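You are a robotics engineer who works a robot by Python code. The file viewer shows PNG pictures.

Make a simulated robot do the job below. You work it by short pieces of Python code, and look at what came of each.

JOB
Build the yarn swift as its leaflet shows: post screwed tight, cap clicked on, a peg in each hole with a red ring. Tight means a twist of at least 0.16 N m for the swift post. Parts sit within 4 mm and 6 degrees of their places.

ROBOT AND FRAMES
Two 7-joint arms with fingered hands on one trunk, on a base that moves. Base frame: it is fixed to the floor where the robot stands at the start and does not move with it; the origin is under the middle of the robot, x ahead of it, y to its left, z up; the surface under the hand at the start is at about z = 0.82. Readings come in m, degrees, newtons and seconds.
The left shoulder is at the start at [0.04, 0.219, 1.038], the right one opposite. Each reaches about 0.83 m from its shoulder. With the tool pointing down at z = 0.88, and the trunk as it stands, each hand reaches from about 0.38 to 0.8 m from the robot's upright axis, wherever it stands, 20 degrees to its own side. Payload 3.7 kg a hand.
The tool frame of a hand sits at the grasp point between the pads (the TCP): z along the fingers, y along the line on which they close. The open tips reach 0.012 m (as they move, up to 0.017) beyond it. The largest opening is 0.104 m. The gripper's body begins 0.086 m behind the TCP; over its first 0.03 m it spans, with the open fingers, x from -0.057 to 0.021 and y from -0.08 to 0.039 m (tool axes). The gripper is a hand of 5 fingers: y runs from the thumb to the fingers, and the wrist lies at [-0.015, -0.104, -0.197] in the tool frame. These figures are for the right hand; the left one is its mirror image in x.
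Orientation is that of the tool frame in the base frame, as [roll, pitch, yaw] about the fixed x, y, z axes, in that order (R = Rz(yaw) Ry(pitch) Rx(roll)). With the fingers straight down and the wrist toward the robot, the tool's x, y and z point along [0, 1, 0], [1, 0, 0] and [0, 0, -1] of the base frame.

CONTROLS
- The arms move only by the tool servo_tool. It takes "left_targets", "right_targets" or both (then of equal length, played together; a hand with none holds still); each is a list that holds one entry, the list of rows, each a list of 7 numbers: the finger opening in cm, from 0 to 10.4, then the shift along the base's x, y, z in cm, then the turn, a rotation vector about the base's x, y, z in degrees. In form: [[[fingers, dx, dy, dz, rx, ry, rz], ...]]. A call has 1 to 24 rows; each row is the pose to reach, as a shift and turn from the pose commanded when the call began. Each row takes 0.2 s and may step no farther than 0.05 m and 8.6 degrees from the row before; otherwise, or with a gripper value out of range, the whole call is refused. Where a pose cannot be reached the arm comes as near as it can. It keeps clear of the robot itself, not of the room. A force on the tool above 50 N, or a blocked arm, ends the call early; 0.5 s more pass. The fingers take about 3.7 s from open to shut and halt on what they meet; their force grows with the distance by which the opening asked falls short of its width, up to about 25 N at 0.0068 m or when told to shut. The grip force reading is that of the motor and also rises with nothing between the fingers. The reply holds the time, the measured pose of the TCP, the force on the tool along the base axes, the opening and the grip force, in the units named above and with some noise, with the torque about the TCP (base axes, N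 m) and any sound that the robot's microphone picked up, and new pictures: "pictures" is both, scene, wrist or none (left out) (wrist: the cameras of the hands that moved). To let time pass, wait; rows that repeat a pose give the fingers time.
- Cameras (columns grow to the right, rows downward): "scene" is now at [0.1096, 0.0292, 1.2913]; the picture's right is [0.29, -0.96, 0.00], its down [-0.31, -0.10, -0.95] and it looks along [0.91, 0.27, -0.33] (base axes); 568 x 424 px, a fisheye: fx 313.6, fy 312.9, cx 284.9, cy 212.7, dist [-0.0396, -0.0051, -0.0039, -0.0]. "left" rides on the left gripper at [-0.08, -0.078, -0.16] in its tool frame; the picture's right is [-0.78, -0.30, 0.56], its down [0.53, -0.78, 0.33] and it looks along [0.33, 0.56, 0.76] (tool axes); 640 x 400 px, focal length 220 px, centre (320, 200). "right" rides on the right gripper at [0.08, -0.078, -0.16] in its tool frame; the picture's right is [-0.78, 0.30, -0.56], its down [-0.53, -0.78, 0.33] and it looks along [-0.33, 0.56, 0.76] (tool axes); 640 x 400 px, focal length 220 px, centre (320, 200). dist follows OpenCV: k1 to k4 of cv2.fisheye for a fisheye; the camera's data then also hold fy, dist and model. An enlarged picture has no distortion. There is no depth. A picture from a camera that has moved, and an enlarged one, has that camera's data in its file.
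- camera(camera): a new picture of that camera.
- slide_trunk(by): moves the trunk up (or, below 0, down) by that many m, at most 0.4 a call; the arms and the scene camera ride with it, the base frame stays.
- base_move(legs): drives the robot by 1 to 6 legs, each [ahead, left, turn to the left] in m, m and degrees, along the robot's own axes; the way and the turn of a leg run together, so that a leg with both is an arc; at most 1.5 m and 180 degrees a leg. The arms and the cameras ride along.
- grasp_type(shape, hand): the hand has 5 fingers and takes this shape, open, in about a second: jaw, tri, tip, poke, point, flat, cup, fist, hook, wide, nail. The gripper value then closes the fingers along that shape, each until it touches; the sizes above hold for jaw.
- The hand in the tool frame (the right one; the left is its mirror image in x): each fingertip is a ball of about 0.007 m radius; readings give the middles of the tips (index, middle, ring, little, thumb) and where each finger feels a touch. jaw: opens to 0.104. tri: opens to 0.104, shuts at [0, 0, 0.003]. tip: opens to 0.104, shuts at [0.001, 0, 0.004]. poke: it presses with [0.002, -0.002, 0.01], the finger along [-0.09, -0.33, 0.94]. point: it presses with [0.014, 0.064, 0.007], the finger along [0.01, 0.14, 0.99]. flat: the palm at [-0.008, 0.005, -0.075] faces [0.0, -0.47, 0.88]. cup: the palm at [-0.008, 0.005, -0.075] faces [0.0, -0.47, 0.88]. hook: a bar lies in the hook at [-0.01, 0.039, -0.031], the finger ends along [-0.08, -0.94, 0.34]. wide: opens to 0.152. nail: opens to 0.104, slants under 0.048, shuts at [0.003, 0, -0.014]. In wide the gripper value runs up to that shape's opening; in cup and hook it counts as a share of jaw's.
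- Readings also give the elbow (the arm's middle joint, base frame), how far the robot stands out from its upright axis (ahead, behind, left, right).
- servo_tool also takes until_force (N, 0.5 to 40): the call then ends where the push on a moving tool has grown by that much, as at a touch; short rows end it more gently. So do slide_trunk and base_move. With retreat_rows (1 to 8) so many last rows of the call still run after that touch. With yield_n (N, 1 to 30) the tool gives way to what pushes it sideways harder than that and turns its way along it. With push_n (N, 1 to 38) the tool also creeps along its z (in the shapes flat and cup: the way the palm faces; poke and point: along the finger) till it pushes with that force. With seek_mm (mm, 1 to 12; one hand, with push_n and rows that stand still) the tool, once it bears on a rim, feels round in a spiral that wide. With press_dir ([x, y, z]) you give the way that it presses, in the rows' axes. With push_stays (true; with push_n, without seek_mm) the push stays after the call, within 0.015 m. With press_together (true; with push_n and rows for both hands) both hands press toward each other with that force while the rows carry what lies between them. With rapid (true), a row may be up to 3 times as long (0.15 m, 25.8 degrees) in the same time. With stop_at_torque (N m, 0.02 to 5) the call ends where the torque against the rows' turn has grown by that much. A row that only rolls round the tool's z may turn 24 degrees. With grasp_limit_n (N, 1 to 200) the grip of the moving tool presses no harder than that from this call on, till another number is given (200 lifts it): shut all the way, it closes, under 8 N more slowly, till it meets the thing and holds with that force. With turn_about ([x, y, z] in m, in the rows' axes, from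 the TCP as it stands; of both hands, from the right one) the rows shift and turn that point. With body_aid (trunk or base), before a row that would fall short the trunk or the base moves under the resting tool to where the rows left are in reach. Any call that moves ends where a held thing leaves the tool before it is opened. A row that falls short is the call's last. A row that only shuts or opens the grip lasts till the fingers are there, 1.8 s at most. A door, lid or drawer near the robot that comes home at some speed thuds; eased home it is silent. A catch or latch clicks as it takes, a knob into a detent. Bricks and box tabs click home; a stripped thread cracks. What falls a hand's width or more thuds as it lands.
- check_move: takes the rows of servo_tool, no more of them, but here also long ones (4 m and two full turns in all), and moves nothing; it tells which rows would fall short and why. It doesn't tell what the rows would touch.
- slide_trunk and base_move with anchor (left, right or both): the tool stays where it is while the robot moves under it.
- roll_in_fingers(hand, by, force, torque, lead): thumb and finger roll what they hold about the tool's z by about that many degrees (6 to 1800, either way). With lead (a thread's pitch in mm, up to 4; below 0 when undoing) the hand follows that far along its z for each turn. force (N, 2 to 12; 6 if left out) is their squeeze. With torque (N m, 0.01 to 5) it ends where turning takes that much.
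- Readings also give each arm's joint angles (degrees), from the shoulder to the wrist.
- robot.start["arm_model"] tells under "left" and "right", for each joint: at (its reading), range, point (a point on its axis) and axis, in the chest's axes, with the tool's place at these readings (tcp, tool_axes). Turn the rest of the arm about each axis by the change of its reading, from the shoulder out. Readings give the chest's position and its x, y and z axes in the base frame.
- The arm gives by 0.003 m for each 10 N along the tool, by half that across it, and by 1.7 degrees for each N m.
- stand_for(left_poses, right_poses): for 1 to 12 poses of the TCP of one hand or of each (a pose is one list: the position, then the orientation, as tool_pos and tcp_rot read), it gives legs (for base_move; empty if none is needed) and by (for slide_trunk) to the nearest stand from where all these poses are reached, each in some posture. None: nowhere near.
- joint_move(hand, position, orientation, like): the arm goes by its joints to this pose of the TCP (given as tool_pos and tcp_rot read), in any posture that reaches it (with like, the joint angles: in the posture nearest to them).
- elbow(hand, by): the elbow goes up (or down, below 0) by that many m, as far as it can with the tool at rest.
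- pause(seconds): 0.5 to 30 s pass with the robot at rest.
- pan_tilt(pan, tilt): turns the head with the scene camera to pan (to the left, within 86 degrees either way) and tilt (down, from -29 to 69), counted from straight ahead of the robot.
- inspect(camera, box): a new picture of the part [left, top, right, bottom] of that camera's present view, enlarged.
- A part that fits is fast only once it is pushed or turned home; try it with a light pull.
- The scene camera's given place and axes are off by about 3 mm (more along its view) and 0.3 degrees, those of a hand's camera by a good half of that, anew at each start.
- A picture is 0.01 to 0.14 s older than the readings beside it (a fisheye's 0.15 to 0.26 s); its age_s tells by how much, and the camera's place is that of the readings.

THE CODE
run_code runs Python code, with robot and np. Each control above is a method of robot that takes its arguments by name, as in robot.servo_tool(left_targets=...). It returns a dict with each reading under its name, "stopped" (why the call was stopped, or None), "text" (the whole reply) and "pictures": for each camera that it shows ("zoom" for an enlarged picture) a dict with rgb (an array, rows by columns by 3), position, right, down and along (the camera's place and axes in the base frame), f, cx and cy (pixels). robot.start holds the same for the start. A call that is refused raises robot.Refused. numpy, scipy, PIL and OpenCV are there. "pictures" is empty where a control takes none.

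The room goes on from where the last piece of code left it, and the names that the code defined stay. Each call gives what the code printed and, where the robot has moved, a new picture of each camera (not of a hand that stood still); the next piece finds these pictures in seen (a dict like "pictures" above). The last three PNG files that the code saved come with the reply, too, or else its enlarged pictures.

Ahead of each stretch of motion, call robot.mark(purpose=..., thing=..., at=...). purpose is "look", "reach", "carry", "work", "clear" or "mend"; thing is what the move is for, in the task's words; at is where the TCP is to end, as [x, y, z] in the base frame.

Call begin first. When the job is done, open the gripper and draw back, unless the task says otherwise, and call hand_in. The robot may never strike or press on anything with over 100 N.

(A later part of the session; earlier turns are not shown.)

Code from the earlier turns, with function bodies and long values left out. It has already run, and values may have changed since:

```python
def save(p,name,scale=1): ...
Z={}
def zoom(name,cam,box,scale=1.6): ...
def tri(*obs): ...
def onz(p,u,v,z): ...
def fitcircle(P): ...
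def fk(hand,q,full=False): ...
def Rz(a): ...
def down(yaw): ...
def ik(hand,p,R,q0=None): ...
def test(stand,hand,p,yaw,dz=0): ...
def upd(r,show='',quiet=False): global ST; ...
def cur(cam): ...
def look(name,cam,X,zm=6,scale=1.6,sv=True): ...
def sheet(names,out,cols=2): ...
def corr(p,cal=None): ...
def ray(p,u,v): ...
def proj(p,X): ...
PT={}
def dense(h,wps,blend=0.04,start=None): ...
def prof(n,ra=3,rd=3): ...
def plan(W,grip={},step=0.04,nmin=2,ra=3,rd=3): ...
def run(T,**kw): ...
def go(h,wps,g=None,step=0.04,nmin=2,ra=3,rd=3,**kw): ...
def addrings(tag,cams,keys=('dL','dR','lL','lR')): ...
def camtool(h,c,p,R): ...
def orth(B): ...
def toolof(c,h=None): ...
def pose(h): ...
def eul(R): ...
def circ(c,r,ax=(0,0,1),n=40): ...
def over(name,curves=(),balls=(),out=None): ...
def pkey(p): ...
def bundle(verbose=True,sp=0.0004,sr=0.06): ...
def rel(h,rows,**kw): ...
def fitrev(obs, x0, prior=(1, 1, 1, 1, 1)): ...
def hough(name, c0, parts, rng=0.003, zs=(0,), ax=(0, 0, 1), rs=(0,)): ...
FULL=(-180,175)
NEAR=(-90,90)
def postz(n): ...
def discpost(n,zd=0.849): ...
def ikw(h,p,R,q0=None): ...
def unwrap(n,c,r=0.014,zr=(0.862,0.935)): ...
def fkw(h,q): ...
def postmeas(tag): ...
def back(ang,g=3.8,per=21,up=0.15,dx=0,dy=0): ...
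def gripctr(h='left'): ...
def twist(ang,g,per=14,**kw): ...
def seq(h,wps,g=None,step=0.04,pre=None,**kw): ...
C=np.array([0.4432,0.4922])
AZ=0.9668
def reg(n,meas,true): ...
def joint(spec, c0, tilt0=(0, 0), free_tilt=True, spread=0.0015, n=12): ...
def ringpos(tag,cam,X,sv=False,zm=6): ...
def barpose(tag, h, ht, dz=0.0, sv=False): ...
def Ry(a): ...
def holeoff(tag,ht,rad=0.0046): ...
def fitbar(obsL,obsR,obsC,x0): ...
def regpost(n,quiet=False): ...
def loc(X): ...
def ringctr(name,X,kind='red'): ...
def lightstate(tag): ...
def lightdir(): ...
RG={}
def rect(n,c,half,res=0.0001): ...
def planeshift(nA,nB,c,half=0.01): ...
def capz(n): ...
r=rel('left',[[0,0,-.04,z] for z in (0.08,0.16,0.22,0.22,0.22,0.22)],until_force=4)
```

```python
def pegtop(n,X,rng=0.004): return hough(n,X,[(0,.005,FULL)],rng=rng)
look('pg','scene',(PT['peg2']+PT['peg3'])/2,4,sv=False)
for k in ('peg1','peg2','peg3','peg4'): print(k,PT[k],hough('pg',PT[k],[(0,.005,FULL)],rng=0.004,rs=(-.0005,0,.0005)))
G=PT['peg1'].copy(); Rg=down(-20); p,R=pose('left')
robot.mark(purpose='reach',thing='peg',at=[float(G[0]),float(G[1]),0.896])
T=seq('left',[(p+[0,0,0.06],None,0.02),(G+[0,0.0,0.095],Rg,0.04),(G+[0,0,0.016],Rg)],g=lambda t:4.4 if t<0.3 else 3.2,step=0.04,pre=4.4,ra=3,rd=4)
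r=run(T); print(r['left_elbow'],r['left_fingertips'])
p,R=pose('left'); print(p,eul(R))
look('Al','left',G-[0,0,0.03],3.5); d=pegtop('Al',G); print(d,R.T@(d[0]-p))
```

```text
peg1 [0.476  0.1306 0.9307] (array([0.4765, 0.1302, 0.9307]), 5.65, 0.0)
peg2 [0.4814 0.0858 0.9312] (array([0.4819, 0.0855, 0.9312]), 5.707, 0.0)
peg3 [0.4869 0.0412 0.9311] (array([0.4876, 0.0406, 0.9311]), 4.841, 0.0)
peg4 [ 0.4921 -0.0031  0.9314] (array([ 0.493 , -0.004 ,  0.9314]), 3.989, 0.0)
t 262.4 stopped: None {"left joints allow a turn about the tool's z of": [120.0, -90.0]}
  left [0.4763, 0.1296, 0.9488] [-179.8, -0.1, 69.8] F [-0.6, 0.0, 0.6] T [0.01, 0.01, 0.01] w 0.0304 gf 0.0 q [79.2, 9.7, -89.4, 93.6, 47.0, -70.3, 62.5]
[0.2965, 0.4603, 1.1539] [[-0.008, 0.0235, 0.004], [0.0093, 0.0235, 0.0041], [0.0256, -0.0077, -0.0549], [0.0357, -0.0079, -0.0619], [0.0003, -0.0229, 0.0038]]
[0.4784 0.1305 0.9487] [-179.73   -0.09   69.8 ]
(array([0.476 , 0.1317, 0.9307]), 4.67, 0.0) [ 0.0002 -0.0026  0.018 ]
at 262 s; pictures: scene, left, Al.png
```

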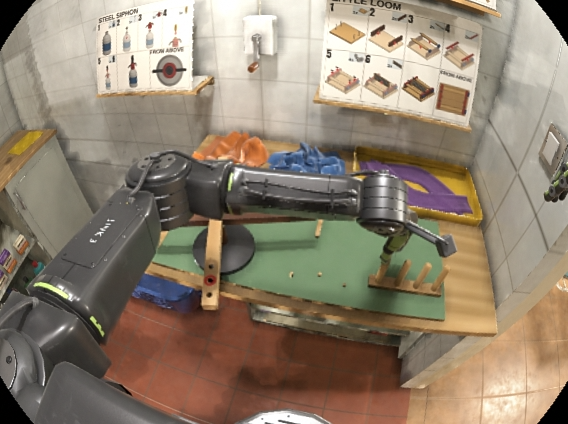

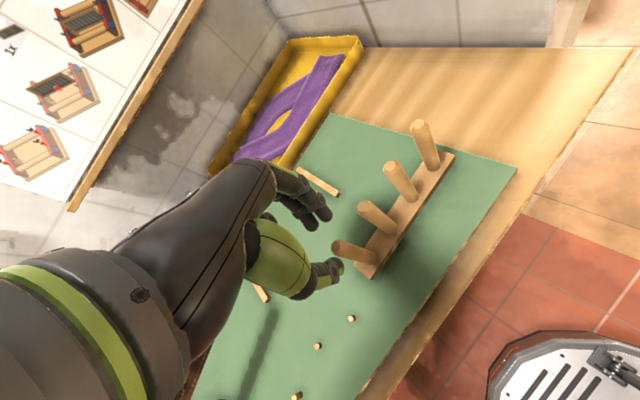

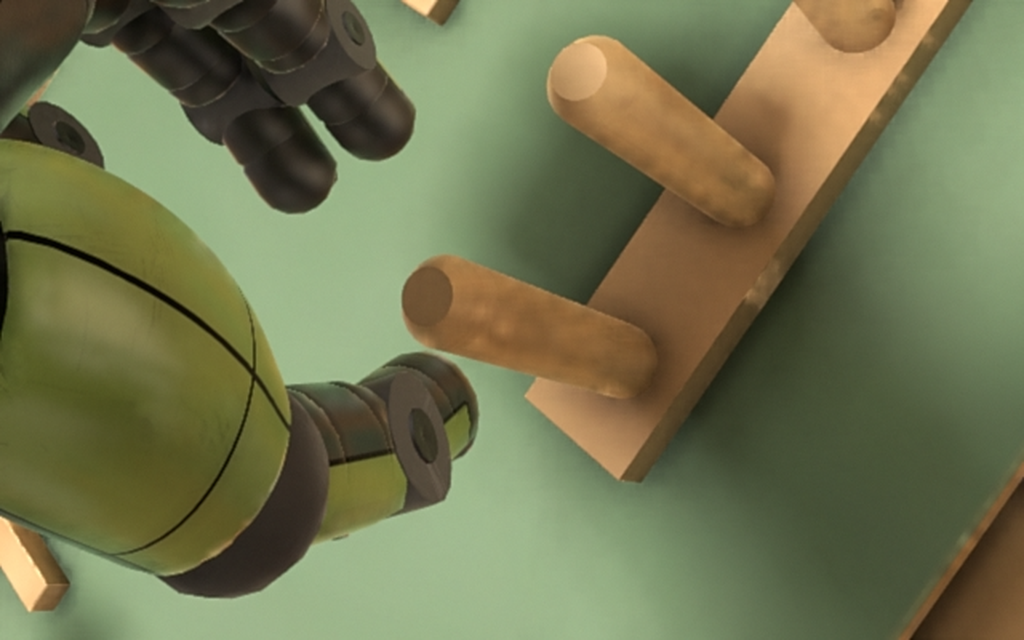

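```python
def takepeg(G,t):
    p,R=pose('left'); e=R@[t[0]-0.0005,t[1]-0.001,0]*100; D=(t[2]+0.034)*100
    r=rel('left',[[2.8,e[0]*min(1,3*s),e[1]*min(1,3*s),-D*s] for s in prof(6,2,3)[0]])
    p,R=pose('left'); look('Al','left',G-[0,0,0.03],3.5,sv=False); d=pegtop('Al',G,0.005); t=R.T@(d[0]-p); print(p,d,t)
    if np.linalg.norm(t[:2]-[.0005,.001])>0.0035: save(Z['Al'],'Al.png',1.6); return False
    e=R@[t[0]-0.0005,t[1]-0.001,0]*100
    r=rel('left',[[2.2,e[0],e[1],0],[0,e[0],e[1],0],[0,e[0],e[1],0]],grasp_limit_n=14); print(r['left_fingertips'])
    p,R=pose('left'); look('Al','left',G-[0,0,0.03],3.5); d=pegtop('Al',G,0.005); print('top',R.T@(d[0]-p))
    d=hough('Al',[*d[0][:2],0.8465],[(0,.008,NEAR)],rng=0.004); print('foot',R.T@(d[0]-p))
    return True
ok=takepeg(G,R.T@(d[0]-p))
```

```text
t 263.9 stopped: None {"left joints allow a turn about the tool's z of": [110.0, -90.0]}
  left [0.4737, 0.1316, 0.896] [-179.8, -0.1, 69.8] F [-0.2, 0.0, 0.2] T [-0.01, -0.02, 0.0] w 0.0277 gf 0.1 q [73.5, 9.4, -92.2, 91.2, 40.9, -66.3, 63.7]
[0.4739 0.1317 0.8955] (array([0.4734, 0.1313, 0.9307]), 6.149, 0.0) [-0.0005 -0.0005 -0.0352]
t 265.8 stopped: None {'left_mean force': [0.4, -0.38, 0.01], 'left_touch': [[-0.0045, 0.0061, 0.004], [0.0051, 0.0071, 0.0054], None, None, [-0.0013, -0.0064, 0.0025]], 'right_mean force': [0.07, 0.08, -0.21], "left joints allow a turn about the tool's z of": [110.0, -90.0]}
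  left [0.4723, 0.1306, 0.895] [-179.9, -0.1, 69.8] F [0.5, 0.4, 0.5] T [0.0, -0.04, 0.02] w 0.0104 gf 13.9 q [73.4, 9.6, -92.3, 91.8, 40.5, -66.6, 64.1]
[[-0.0079, 0.0078, 0.0038], [0.0101, 0.0116, 0.0044], [0.0244, -0.0074, -0.0619], [0.0357, -0.0078, -0.0671], [-0.0003, -0.0125, 0.0018]]
top [ 0.0027  0.0012 -0.0337]
foot [0.002  0.0024 0.0505]
at 266 s; pictures: scene, left, Al.png
```

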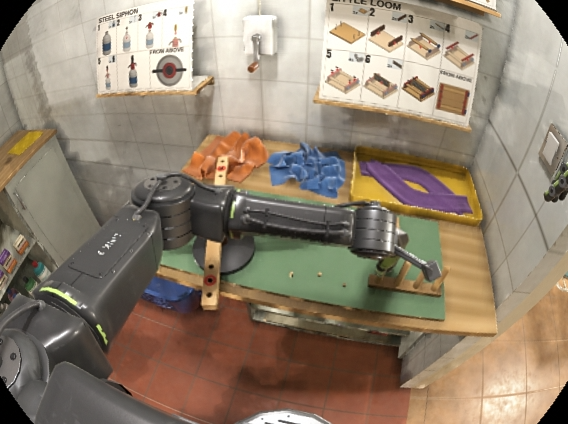

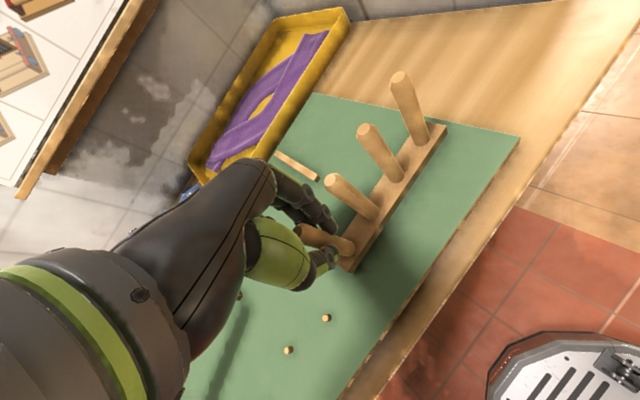

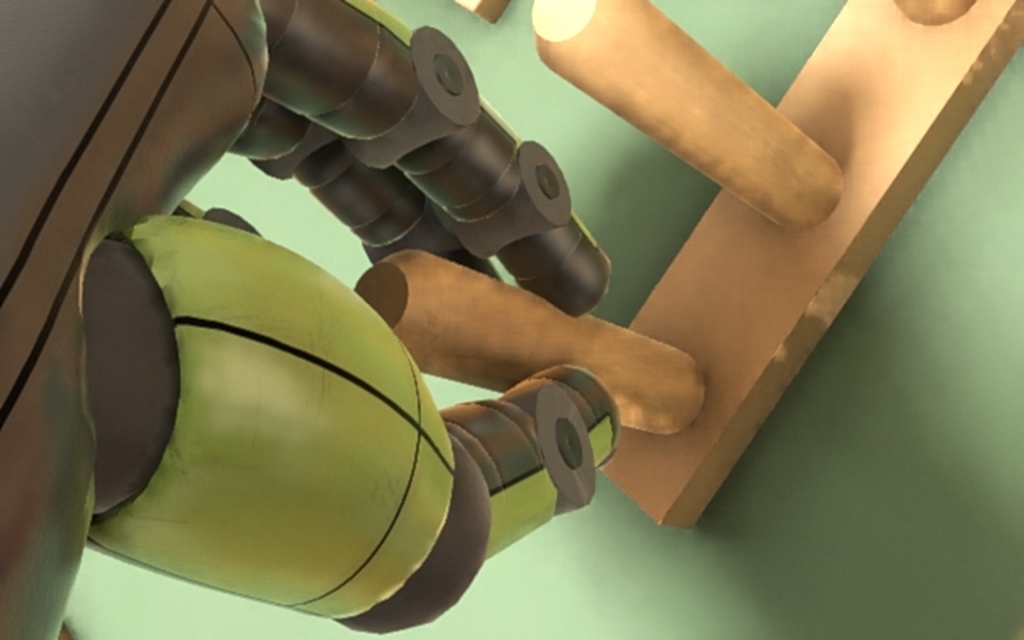

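```python
robot.mark(purpose='carry',thing='peg',at=[0.588,0.560,1.003])
r=rel('left',[[0,0,0,z] for z in (0.3,0.8,1.5,2.6,4.0,5.0)])
p,R=pose('left'); print(p,eul(R))
look('Al','left',p+R@[0,0,0.02],3.5); look('As','scene',p+R@[0,0,0.03],6); look('Ar','right',p+R@[0,0,0.02],4)
```

```text
t 267.4 stopped: None {'left_touch': [[-0.005, 0.0068, 0.0033], [0.0061, 0.0072, 0.004], None, None, [0.0, -0.0077, 0.0014]], "left joints allow a turn about the tool's z of": [120.0, -100.0]}
  left [0.4717, 0.1304, 0.9486] [-179.8, -0.1, 69.8] F [-0.7, -0.5, 0.1] T [0.03, -0.03, -0.01] w 0.0103 gf 13.8 q [78.7, 10.0, -89.3, 94.8, 46.3, -70.8, 63.1]
[0.4723 0.1301 0.9481] [-179.78   -0.05   69.79]
at 267 s; pictures: scene, left, Al.png, As.png, Ar.png
```

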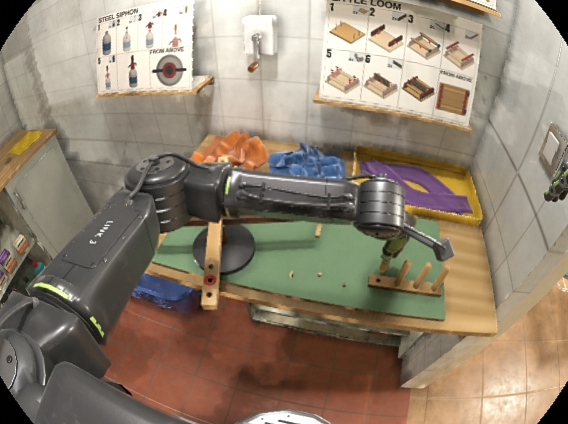

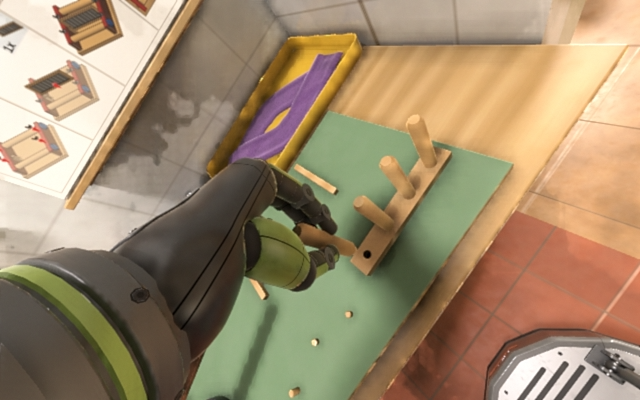

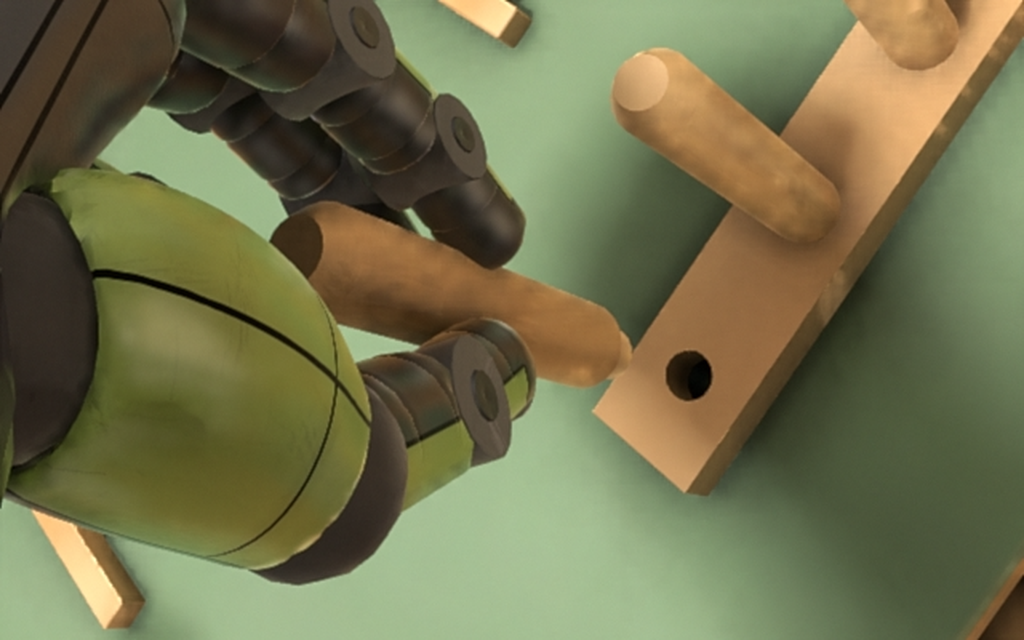

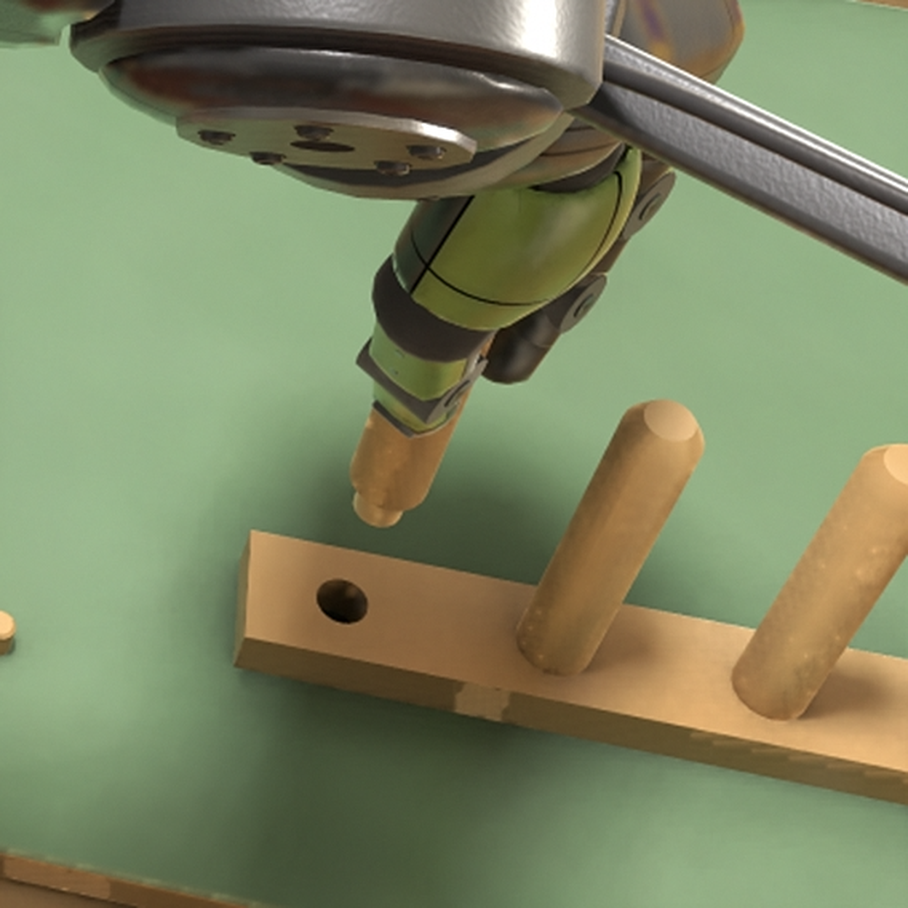

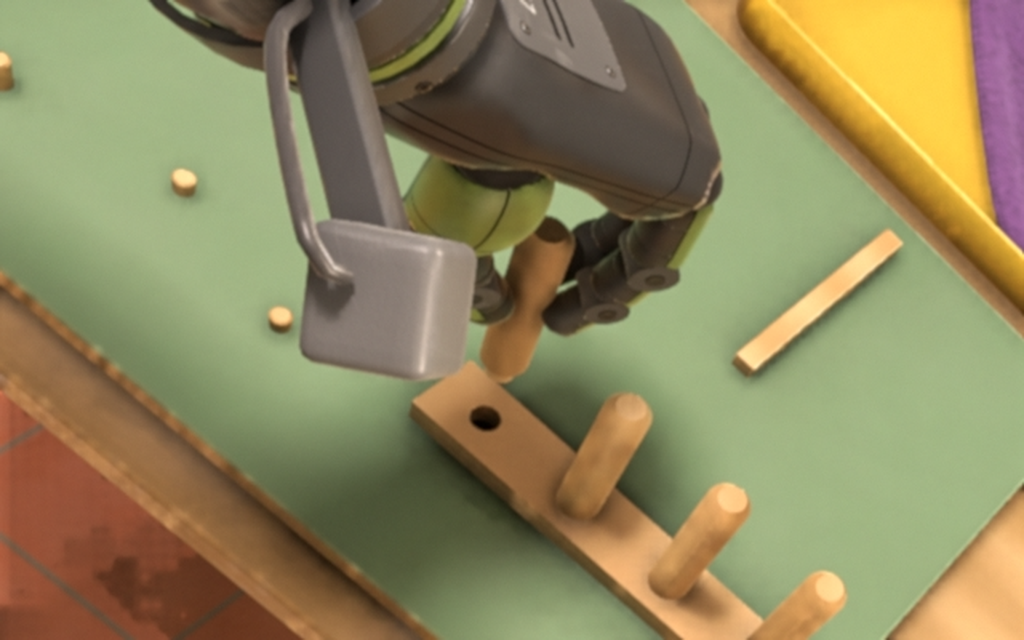

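```python
def rings():
    for k in RG:
        x=ringpos('u1','scene',RG[k])
        if x is not None: RG[k]=x
        print(k,x)
rings()
pt=np.array([0.0015,0.0018,0.063])
def carrypeg(key,yaw,zc=1.075,lift=None):
    p,R=pose('left'); Rs=down(yaw); tg=RG[key]+[0,0,0.017]-Rs@pt
    w=[([p[0],p[1],zc],None,0.05),([tg[0],tg[1]-0.01,zc-0.01],Rs,0.03),(tg,Rs)]
    T=plan({'left':w},step=0.038,ra=3,rd=5); print(len(T['left_targets'][0])); ck=robot.check_move(**T)['text']
    if not ck.startswith('every'): print(ck); return
    r=run(T); p,R=pose('left'); print(tg,p,eul(R))
    look('Rl','left',p+R@[0,0,0.03],3.5); look('Rs','scene',RG[key]+[0,0,0.05],6)
carrypeg('far',-45)
```

```text
near [0.2975 0.4227 0.953 ]
far None
left None
right None
19
t 271.8 stopped: None {'left_touch': [[-0.0043, 0.0053, 0.0029], [0.0063, 0.0071, 0.0052], None, None, [-0.0005, -0.0072, 0.0018]], "left joints allow a turn about the tool's z of": [10.0, -150.0]}
  left [0.5875, 0.5577, 1.0328] [179.8, -0.1, 45.6] F [0.0, 0.2, -0.2] T [0.01, 0.01, 0.0] w 0.0098 gf 13.5 q [83.2, 36.9, -65.6, 41.8, 99.3, -74.7, -51.0]
[0.5866 0.5585 1.033 ] [0.5876 0.5592 1.0326] [179.8   -0.08  45.56]
at 272 s; pictures: scene, left, Rl.png, Rs.png
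```

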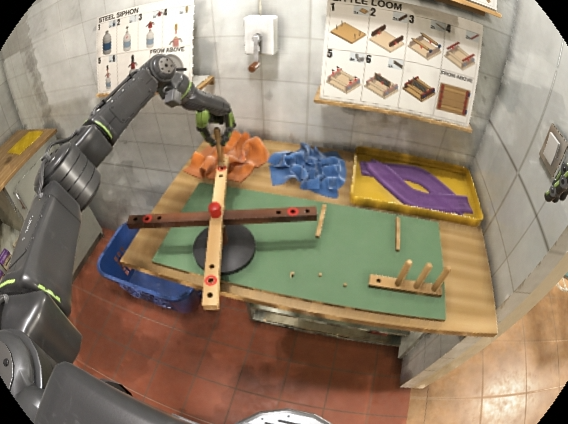

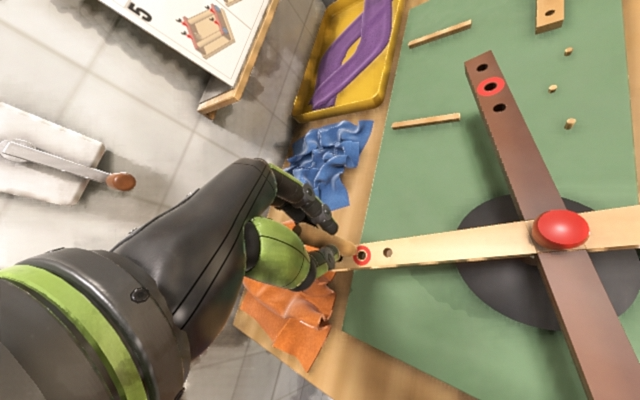

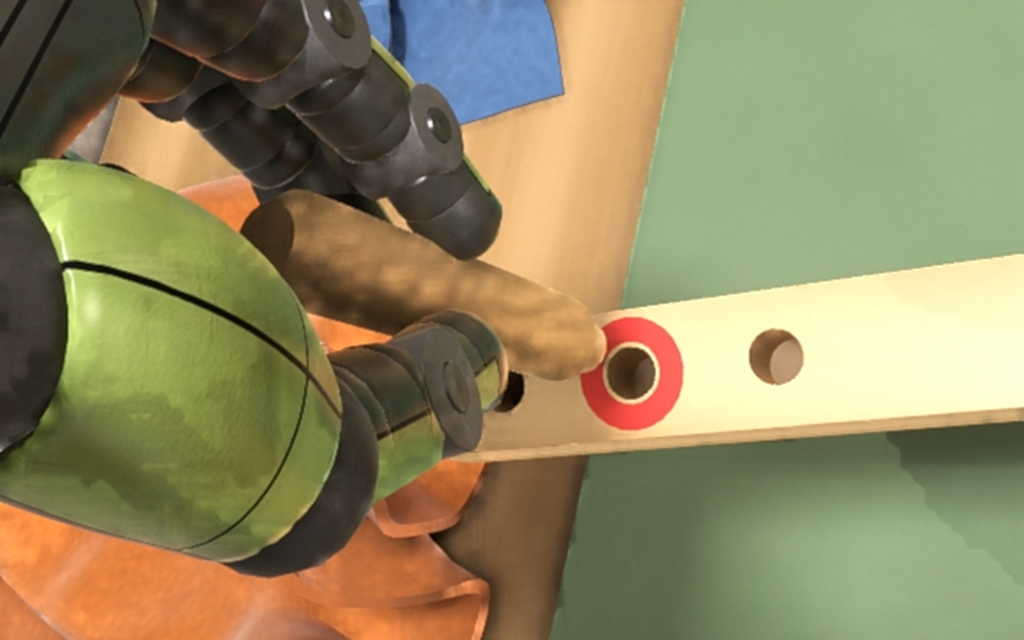

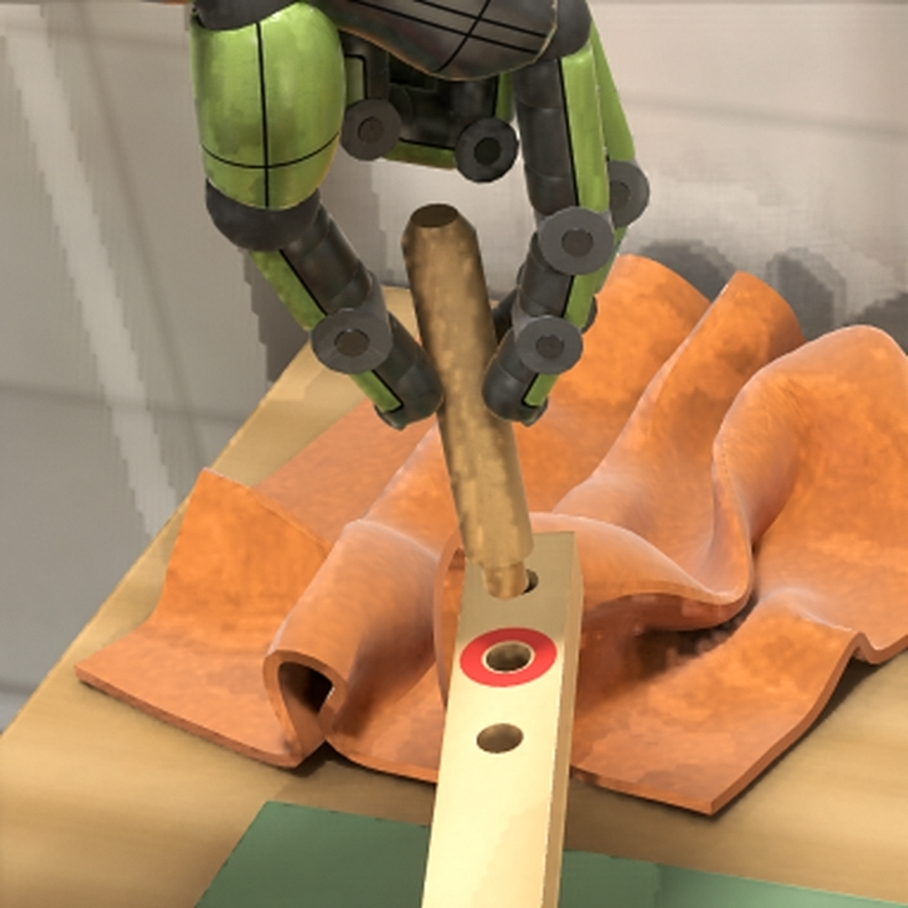

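```python
def regring(ns,X):
    out=[hough(n,X,[(0,.0055,FULL),(0,.0065,FULL),(0,.0115,FULL)],rng=0.005) for n in ns]; print(out)
    m=np.mean([o[0] for o in out],0)
    for n,o in zip(ns,out): reg(n,o[0],m)
    return m
print(tri(('Rl',631,373),('Rs',508,657)))
for r0 in (.0055,.0065,.0118): print(hough('Rl',onz('Rl',631,373,.953),[(0,r0,FULL)],rng=0.001,rs=np.arange(-.0005,.00051,.0001)))
H=regring(('Rl','Rs'),onz('Rl',631,373,.953))
ob=[('Rl',*q,.097,.005) for q in ((240,232),(275,200),(293,228))]+[('Rl',*q,None,.008) for q in ((350,205),(540,286),(310,313),(390,335),(520,372))]+[('Rl',*q,.013,.008) for q in ((597,335),(555,380))]+[('Rs',433,215,.097,0)]+[('Rs',*q,None,.008) for q in ((408,280),(452,490),(465,548),(484,270),(519,460),(533,545))]+[('Rs',500,566,.013,.008)]
x,e=fitrev(ob,H+[0,0,.017]); print(x,np.degrees(x[3:]),e,(x[:3]-H)*1000)
def overpeg(x,ns):
    ax=np.r_[x[3:],1]; c=x[:3]
    for n in ns: over(n,[circ(c,.005,ax),circ(c+.013*ax,.008,ax),circ(c+.097*ax,.005,ax),circ(c+.05*ax,.008,ax),circ(H,.0055)])
look('Rl2','left',H+[0,0,.02],7,sv=False); Z['Rl2']['position']=Z['Rl']['position']
overpeg(x,('Rl2','Rs'))
pr,Rr=toolof(Z['Rl']); print(Rr.T@(x[:3]-pr),Rr.T@np.r_[x[3:],1])
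```

```text
(array([0.5874, 0.5603, 0.9531]), array([0.5688, 0.5688]))
(array([0.5871, 0.5606, 0.953 ]), 8.277, -0.0003)
(array([0.5872, 0.5606, 0.953 ]), 6.543, -0.0002)
(array([0.5872, 0.5606, 0.953 ]), 6.176, -0.0005)
[(array([0.5873, 0.5606, 0.953 ]), 6.415, 0.0), (array([0.5882, 0.5602, 0.953 ]), 6.381, 0.0)]
[0.5893 0.5584 0.9714 0.0021 0.0104] [0.1196 0.598 ] [-0.4  0.1 -0.1  0.1 -0.6  0.1  0.   0.1  0.4  0.1  0.4 -0.4  0.1 -0.  -0.3 -0.5  0.2  0.2 -0.2 -0. ] [ 1.6039 -1.9756 18.4343]
[0.0005 0.0011 0.0612] [ 0.0103 -0.0024 -1.    ]
at 272 s; pictures: Rl2.png, Rs.png
```

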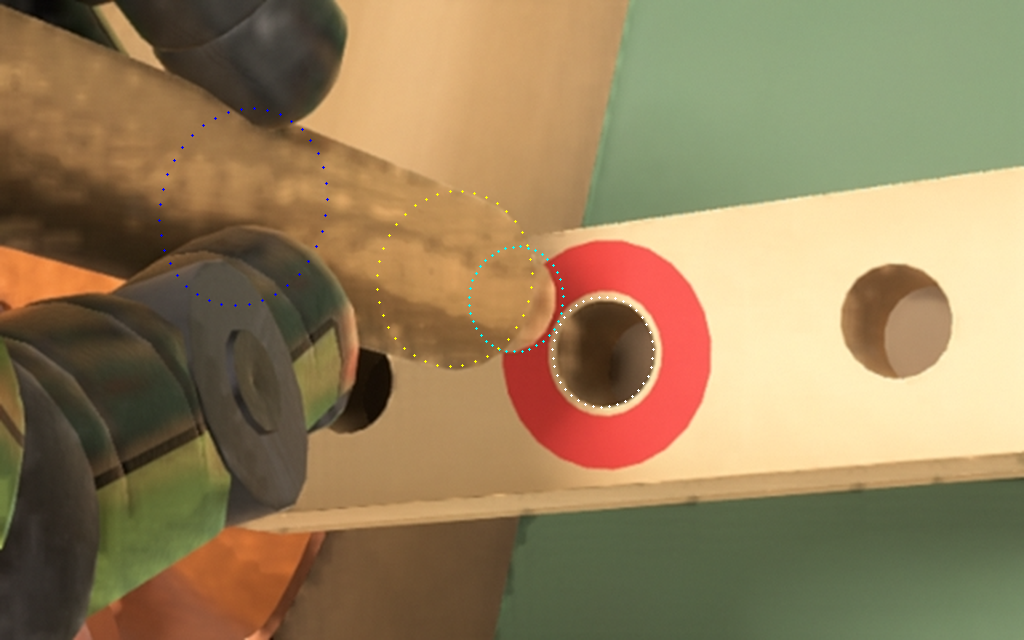

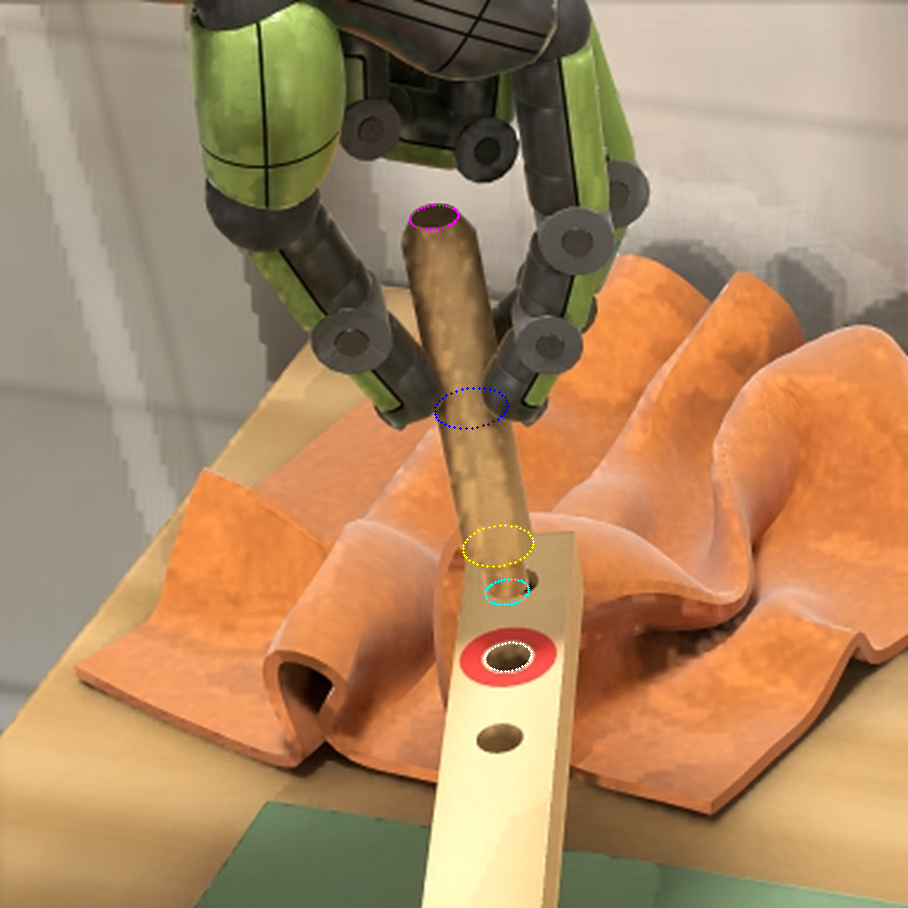

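```python
def regring(ns,X):
    out=[hough(n,X,[(0,.0052,(-120,120)),(0,.0063,(-120,120)),(0,.0112,(-140,140))],rng=0.005) for n in ns]; print('ring',out)
    m=np.mean([o[0] for o in out],0)
    for n,o in zip(ns,out): reg(n,o[0],m)
    return m
SIDE=lambda hs,a:[(h,.008,(s*a-.5,s*a+.5)) for h in hs for s in (1,-1)]
PL=[(.013,.008,NEAR),(.097,.005,FULL),(.002,.0047,(-60,60))]+SIDE((.018,.026,.034,.07,.085),86)
PS=[(.013,.008,NEAR),(.097,.005,FULL)]+SIDE((.016,.022,.028,.034,.07,.085),89)
def pegoff(pt,pa,H,spread=0.0005):
    look('Sl','left',H+[0,0,0.04],4); look('Ss','scene',H+[0,0,0.045],6)
    H=regring(('Sl','Ss'),H); pr,Rr=toolof(Z['Sl']); g=pr+Rr@pt; a=Rr@pa
    c,t,s=joint({'Sl':PL,'Ss':PS},g,a[:2]/a[2],spread=spread,n=8)
    print('by hand',(g-H)*1000,'by both',(c-H)*1000,np.degrees(t),s); return H,g,c,t
pt=Rr.T@(x[:3]-pr); pa=Rr.T@np.r_[x[3:],1]
def nearhole(x,H,gap=0.003):
    p,R=pose('left'); e=(H+[0,0,gap]-x[:3])*100; w=np.degrees([x[4],-x[3]])*0.8
    return rel('left',[[0,e[0]*a,e[1]*a,e[2]*b,w[0]*a,w[1]*a] for a,b in ((.5,.25),(1,.7),(1,1))],turn_about=[float(a) for a in R@pt])
def sink(H,g,c):
    e=(H-(g+c)/2)*100; D=-e[2]+1.3
    return rel('left',[[0,e[0]*.9,e[1]*.9,-z] for z in (0.03,0.15,0.3,0.45,0.65,0.9,D-.35,D-.15,D+.05)],until_force=2.5)
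r=nearhole(x,H); H,g,c,t=pegoff(pt,pa,H)
if np.linalg.norm((H-(g+c)/2)[:2])<0.0018 and np.linalg.norm((g-c)[:2])<0.001:
    r=sink(H,g,c); look('Tl','left',H+[0,0,0.03],5); look('Ts','scene',H+[0,0,0.04],6)
```

```text
t 273.4 stopped: None {'left_touch': [[-0.005, 0.0061, 0.003], [0.0062, 0.0071, 0.0051], None, None, [0.0003, -0.0071, 0.0025]], "left joints allow a turn about the tool's z of": [10.0, -150.0]}
  left [0.5862, 0.5584, 1.0176] [-179.9, -0.8, 45.0] F [-0.9, -1.0, -0.2] T [-0.01, -0.03, 0.0] w 0.0098 gf 14.1 q [81.5, 37.3, -65.3, 42.6, 98.9, -73.5, -52.0]
ring [(array([0.5863, 0.56  , 0.953 ]), 6.746, 0.0), (array([0.5881, 0.5602, 0.953 ]), 6.712, 0.0)]
by hand [1.1653 0.2034 3.2415] by both [0.1308 0.3654 4.4889] [-0.1833 -0.2401] 9.24
at 273 s; pictures: scene, left, Sl.png, Ss.png
```

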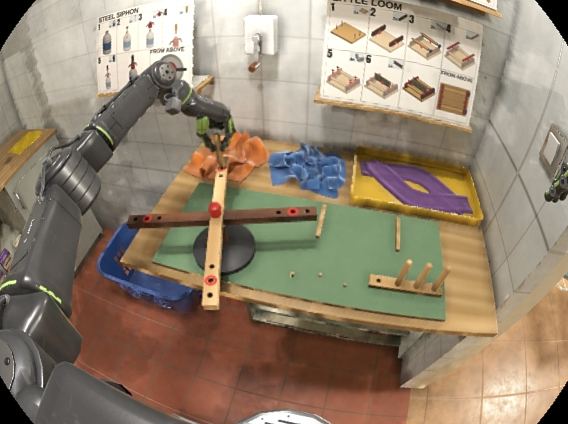

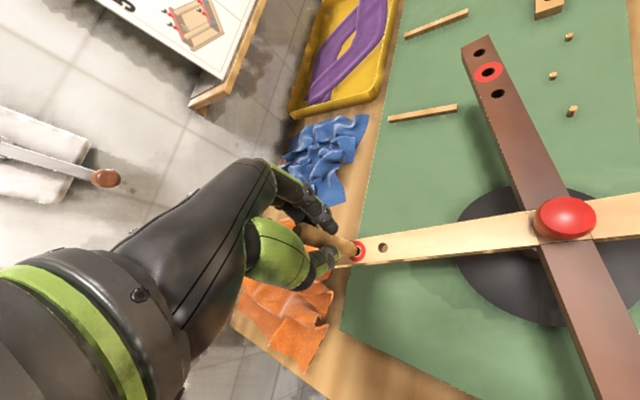

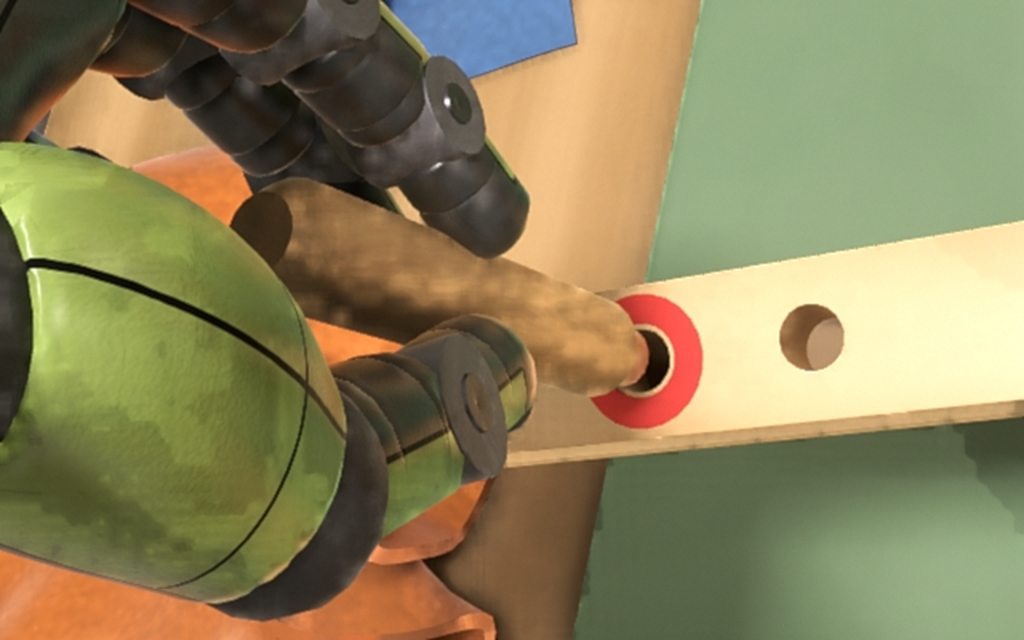

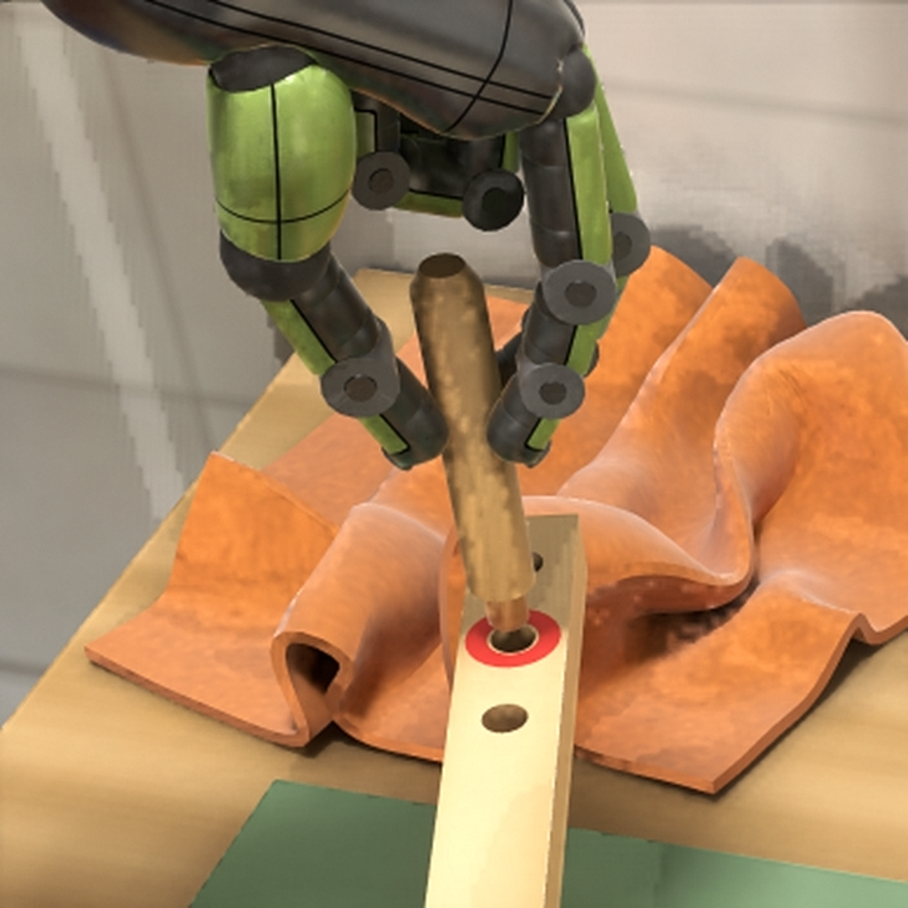

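```python
r=sink(H,c*0.4+g*0.6,c); look('Tl','left',H+[0,0,0.03],5); look('Ts','scene',H+[0,0,0.04],6)
```

```text
t 275.5 stopped: None {'left_touch': [[-0.0051, 0.0065, 0.003], [0.006, 0.0077, 0.0045], None, None, [-0.0004, -0.0073, 0.0017]], "left joints allow a turn about the tool's z of": [10.0, -150.0]}
  left [0.5841, 0.5594, 0.999] [-179.8, -0.7, 45.1] F [-0.1, 0.5, 0.2] T [0.0, -0.02, 0.03] w 0.0098 gf 13.9 q [79.2, 37.4, -64.8, 42.9, 98.8, -71.8, -52.9]
at 276 s; pictures: scene, left, Tl.png, Ts.png
```

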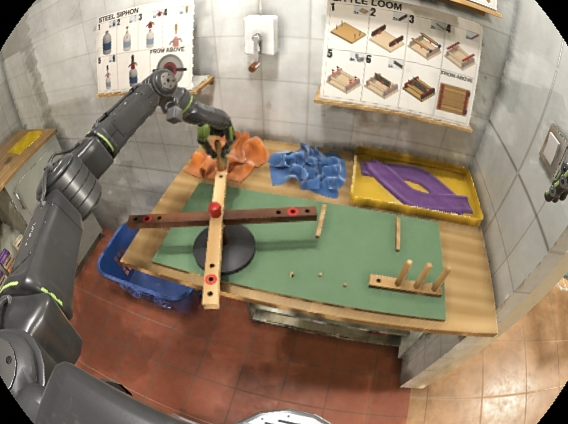

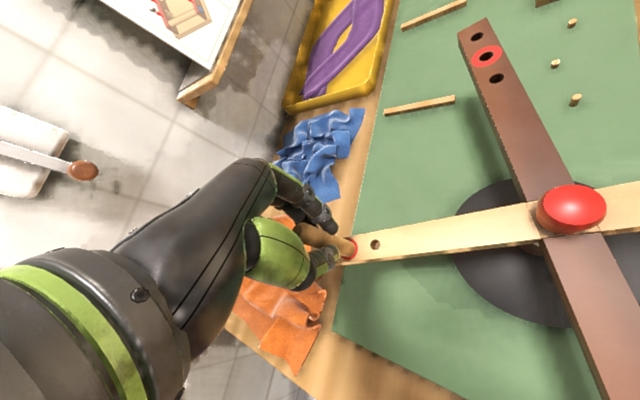

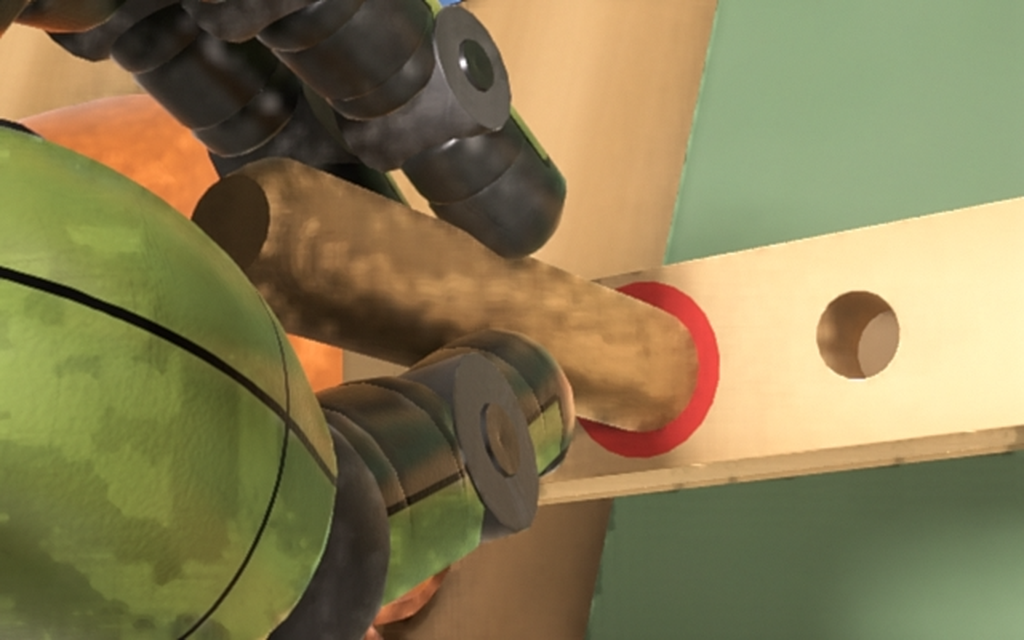

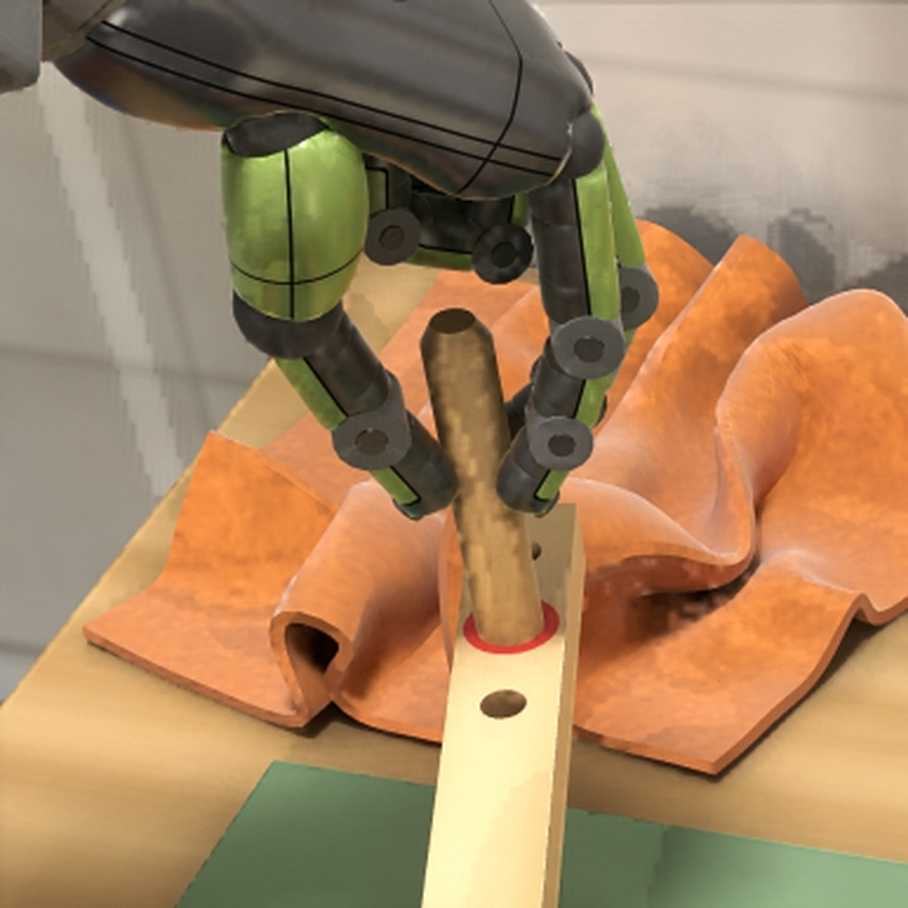

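```python
def nextpeg(key,yaw=-20):
    G=PT[key].copy(); Rg=down(yaw); p,R=pose('left')
    look('pg','scene',G,5,sv=False); d=hough('pg',G,[(0,.005,FULL)],rng=0.004); print(key,G,d)
    if np.linalg.norm(d[0]-G)>0.003 or d[1]<3: save(Z['pg'],'pg.png'); return None
    robot.mark(purpose='reach',thing='peg',at=[float(G[0]),float(G[1]),0.896])
    T=seq('left',[(p+[0,0,0.085],None,0.025),(G+[0,0.005,0.135],Rg,0.055),(G+[-0.002,0,0.016],Rg)],g=3.0,step=0.042,pre=3.0,ra=3,rd=4)
    print(len(T['left_targets'][0])); ck=robot.check_move(**T)['text']
    if not ck.startswith('every'): print(ck); return None
    r=run(T); print(r['left_elbow'])
    if r['stopped']: return None
    p,R=pose('left'); look('Al','left',G-[0,0,0.03],3.5); d=pegtop('Al',G,0.005); t=R.T@(d[0]-p); print(d,t)
    if d[1]<3 or np.linalg.norm(t[:2])>0.006: return None
    return takepeg(G,t)
RG['far']=H
ok=nextpeg('peg2'); print(ok)
```

```text
peg2 [0.4814 0.0858 0.9312] (array([0.4816, 0.0854, 0.9312]), 5.481, 0.0)
20
t 281.1 stopped: None {"left joints allow a turn about the tool's z of": [110.0, -70.0]}
  left [0.477, 0.0823, 0.9486] [180.0, 0.3, 70.3] F [0.5, -0.5, 1.2] T [-0.02, 0.01, 0.0] w 0.0315 gf 0.1 q [79.9, 1.7, -90.9, 87.1, 46.8, -70.0, 65.3]
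[0.3034, 0.4174, 1.1575]
(array([0.4801, 0.0865, 0.9312]), 4.497, 0.0) [0.0038 0.0012 0.0145]
t 282.8 stopped: None {"left joints allow a turn about the tool's z of": [100.0, -70.0]}
  left [0.4793, 0.0884, 0.8992] [179.9, 0.2, 70.2] F [0.3, -0.5, -0.1] T [-0.02, 0.0, -0.01] w 0.0272 gf 0.1 q [76.1, 2.1, -94.7, 84.8, 42.9, -65.3, 66.7]
[0.479  0.0901 0.9001] (array([0.4797, 0.0868, 0.9312]), 5.259, 0.0) [-0.003   0.0017 -0.031 ]
False
at 283 s; pictures: scene, left, Al.png
```

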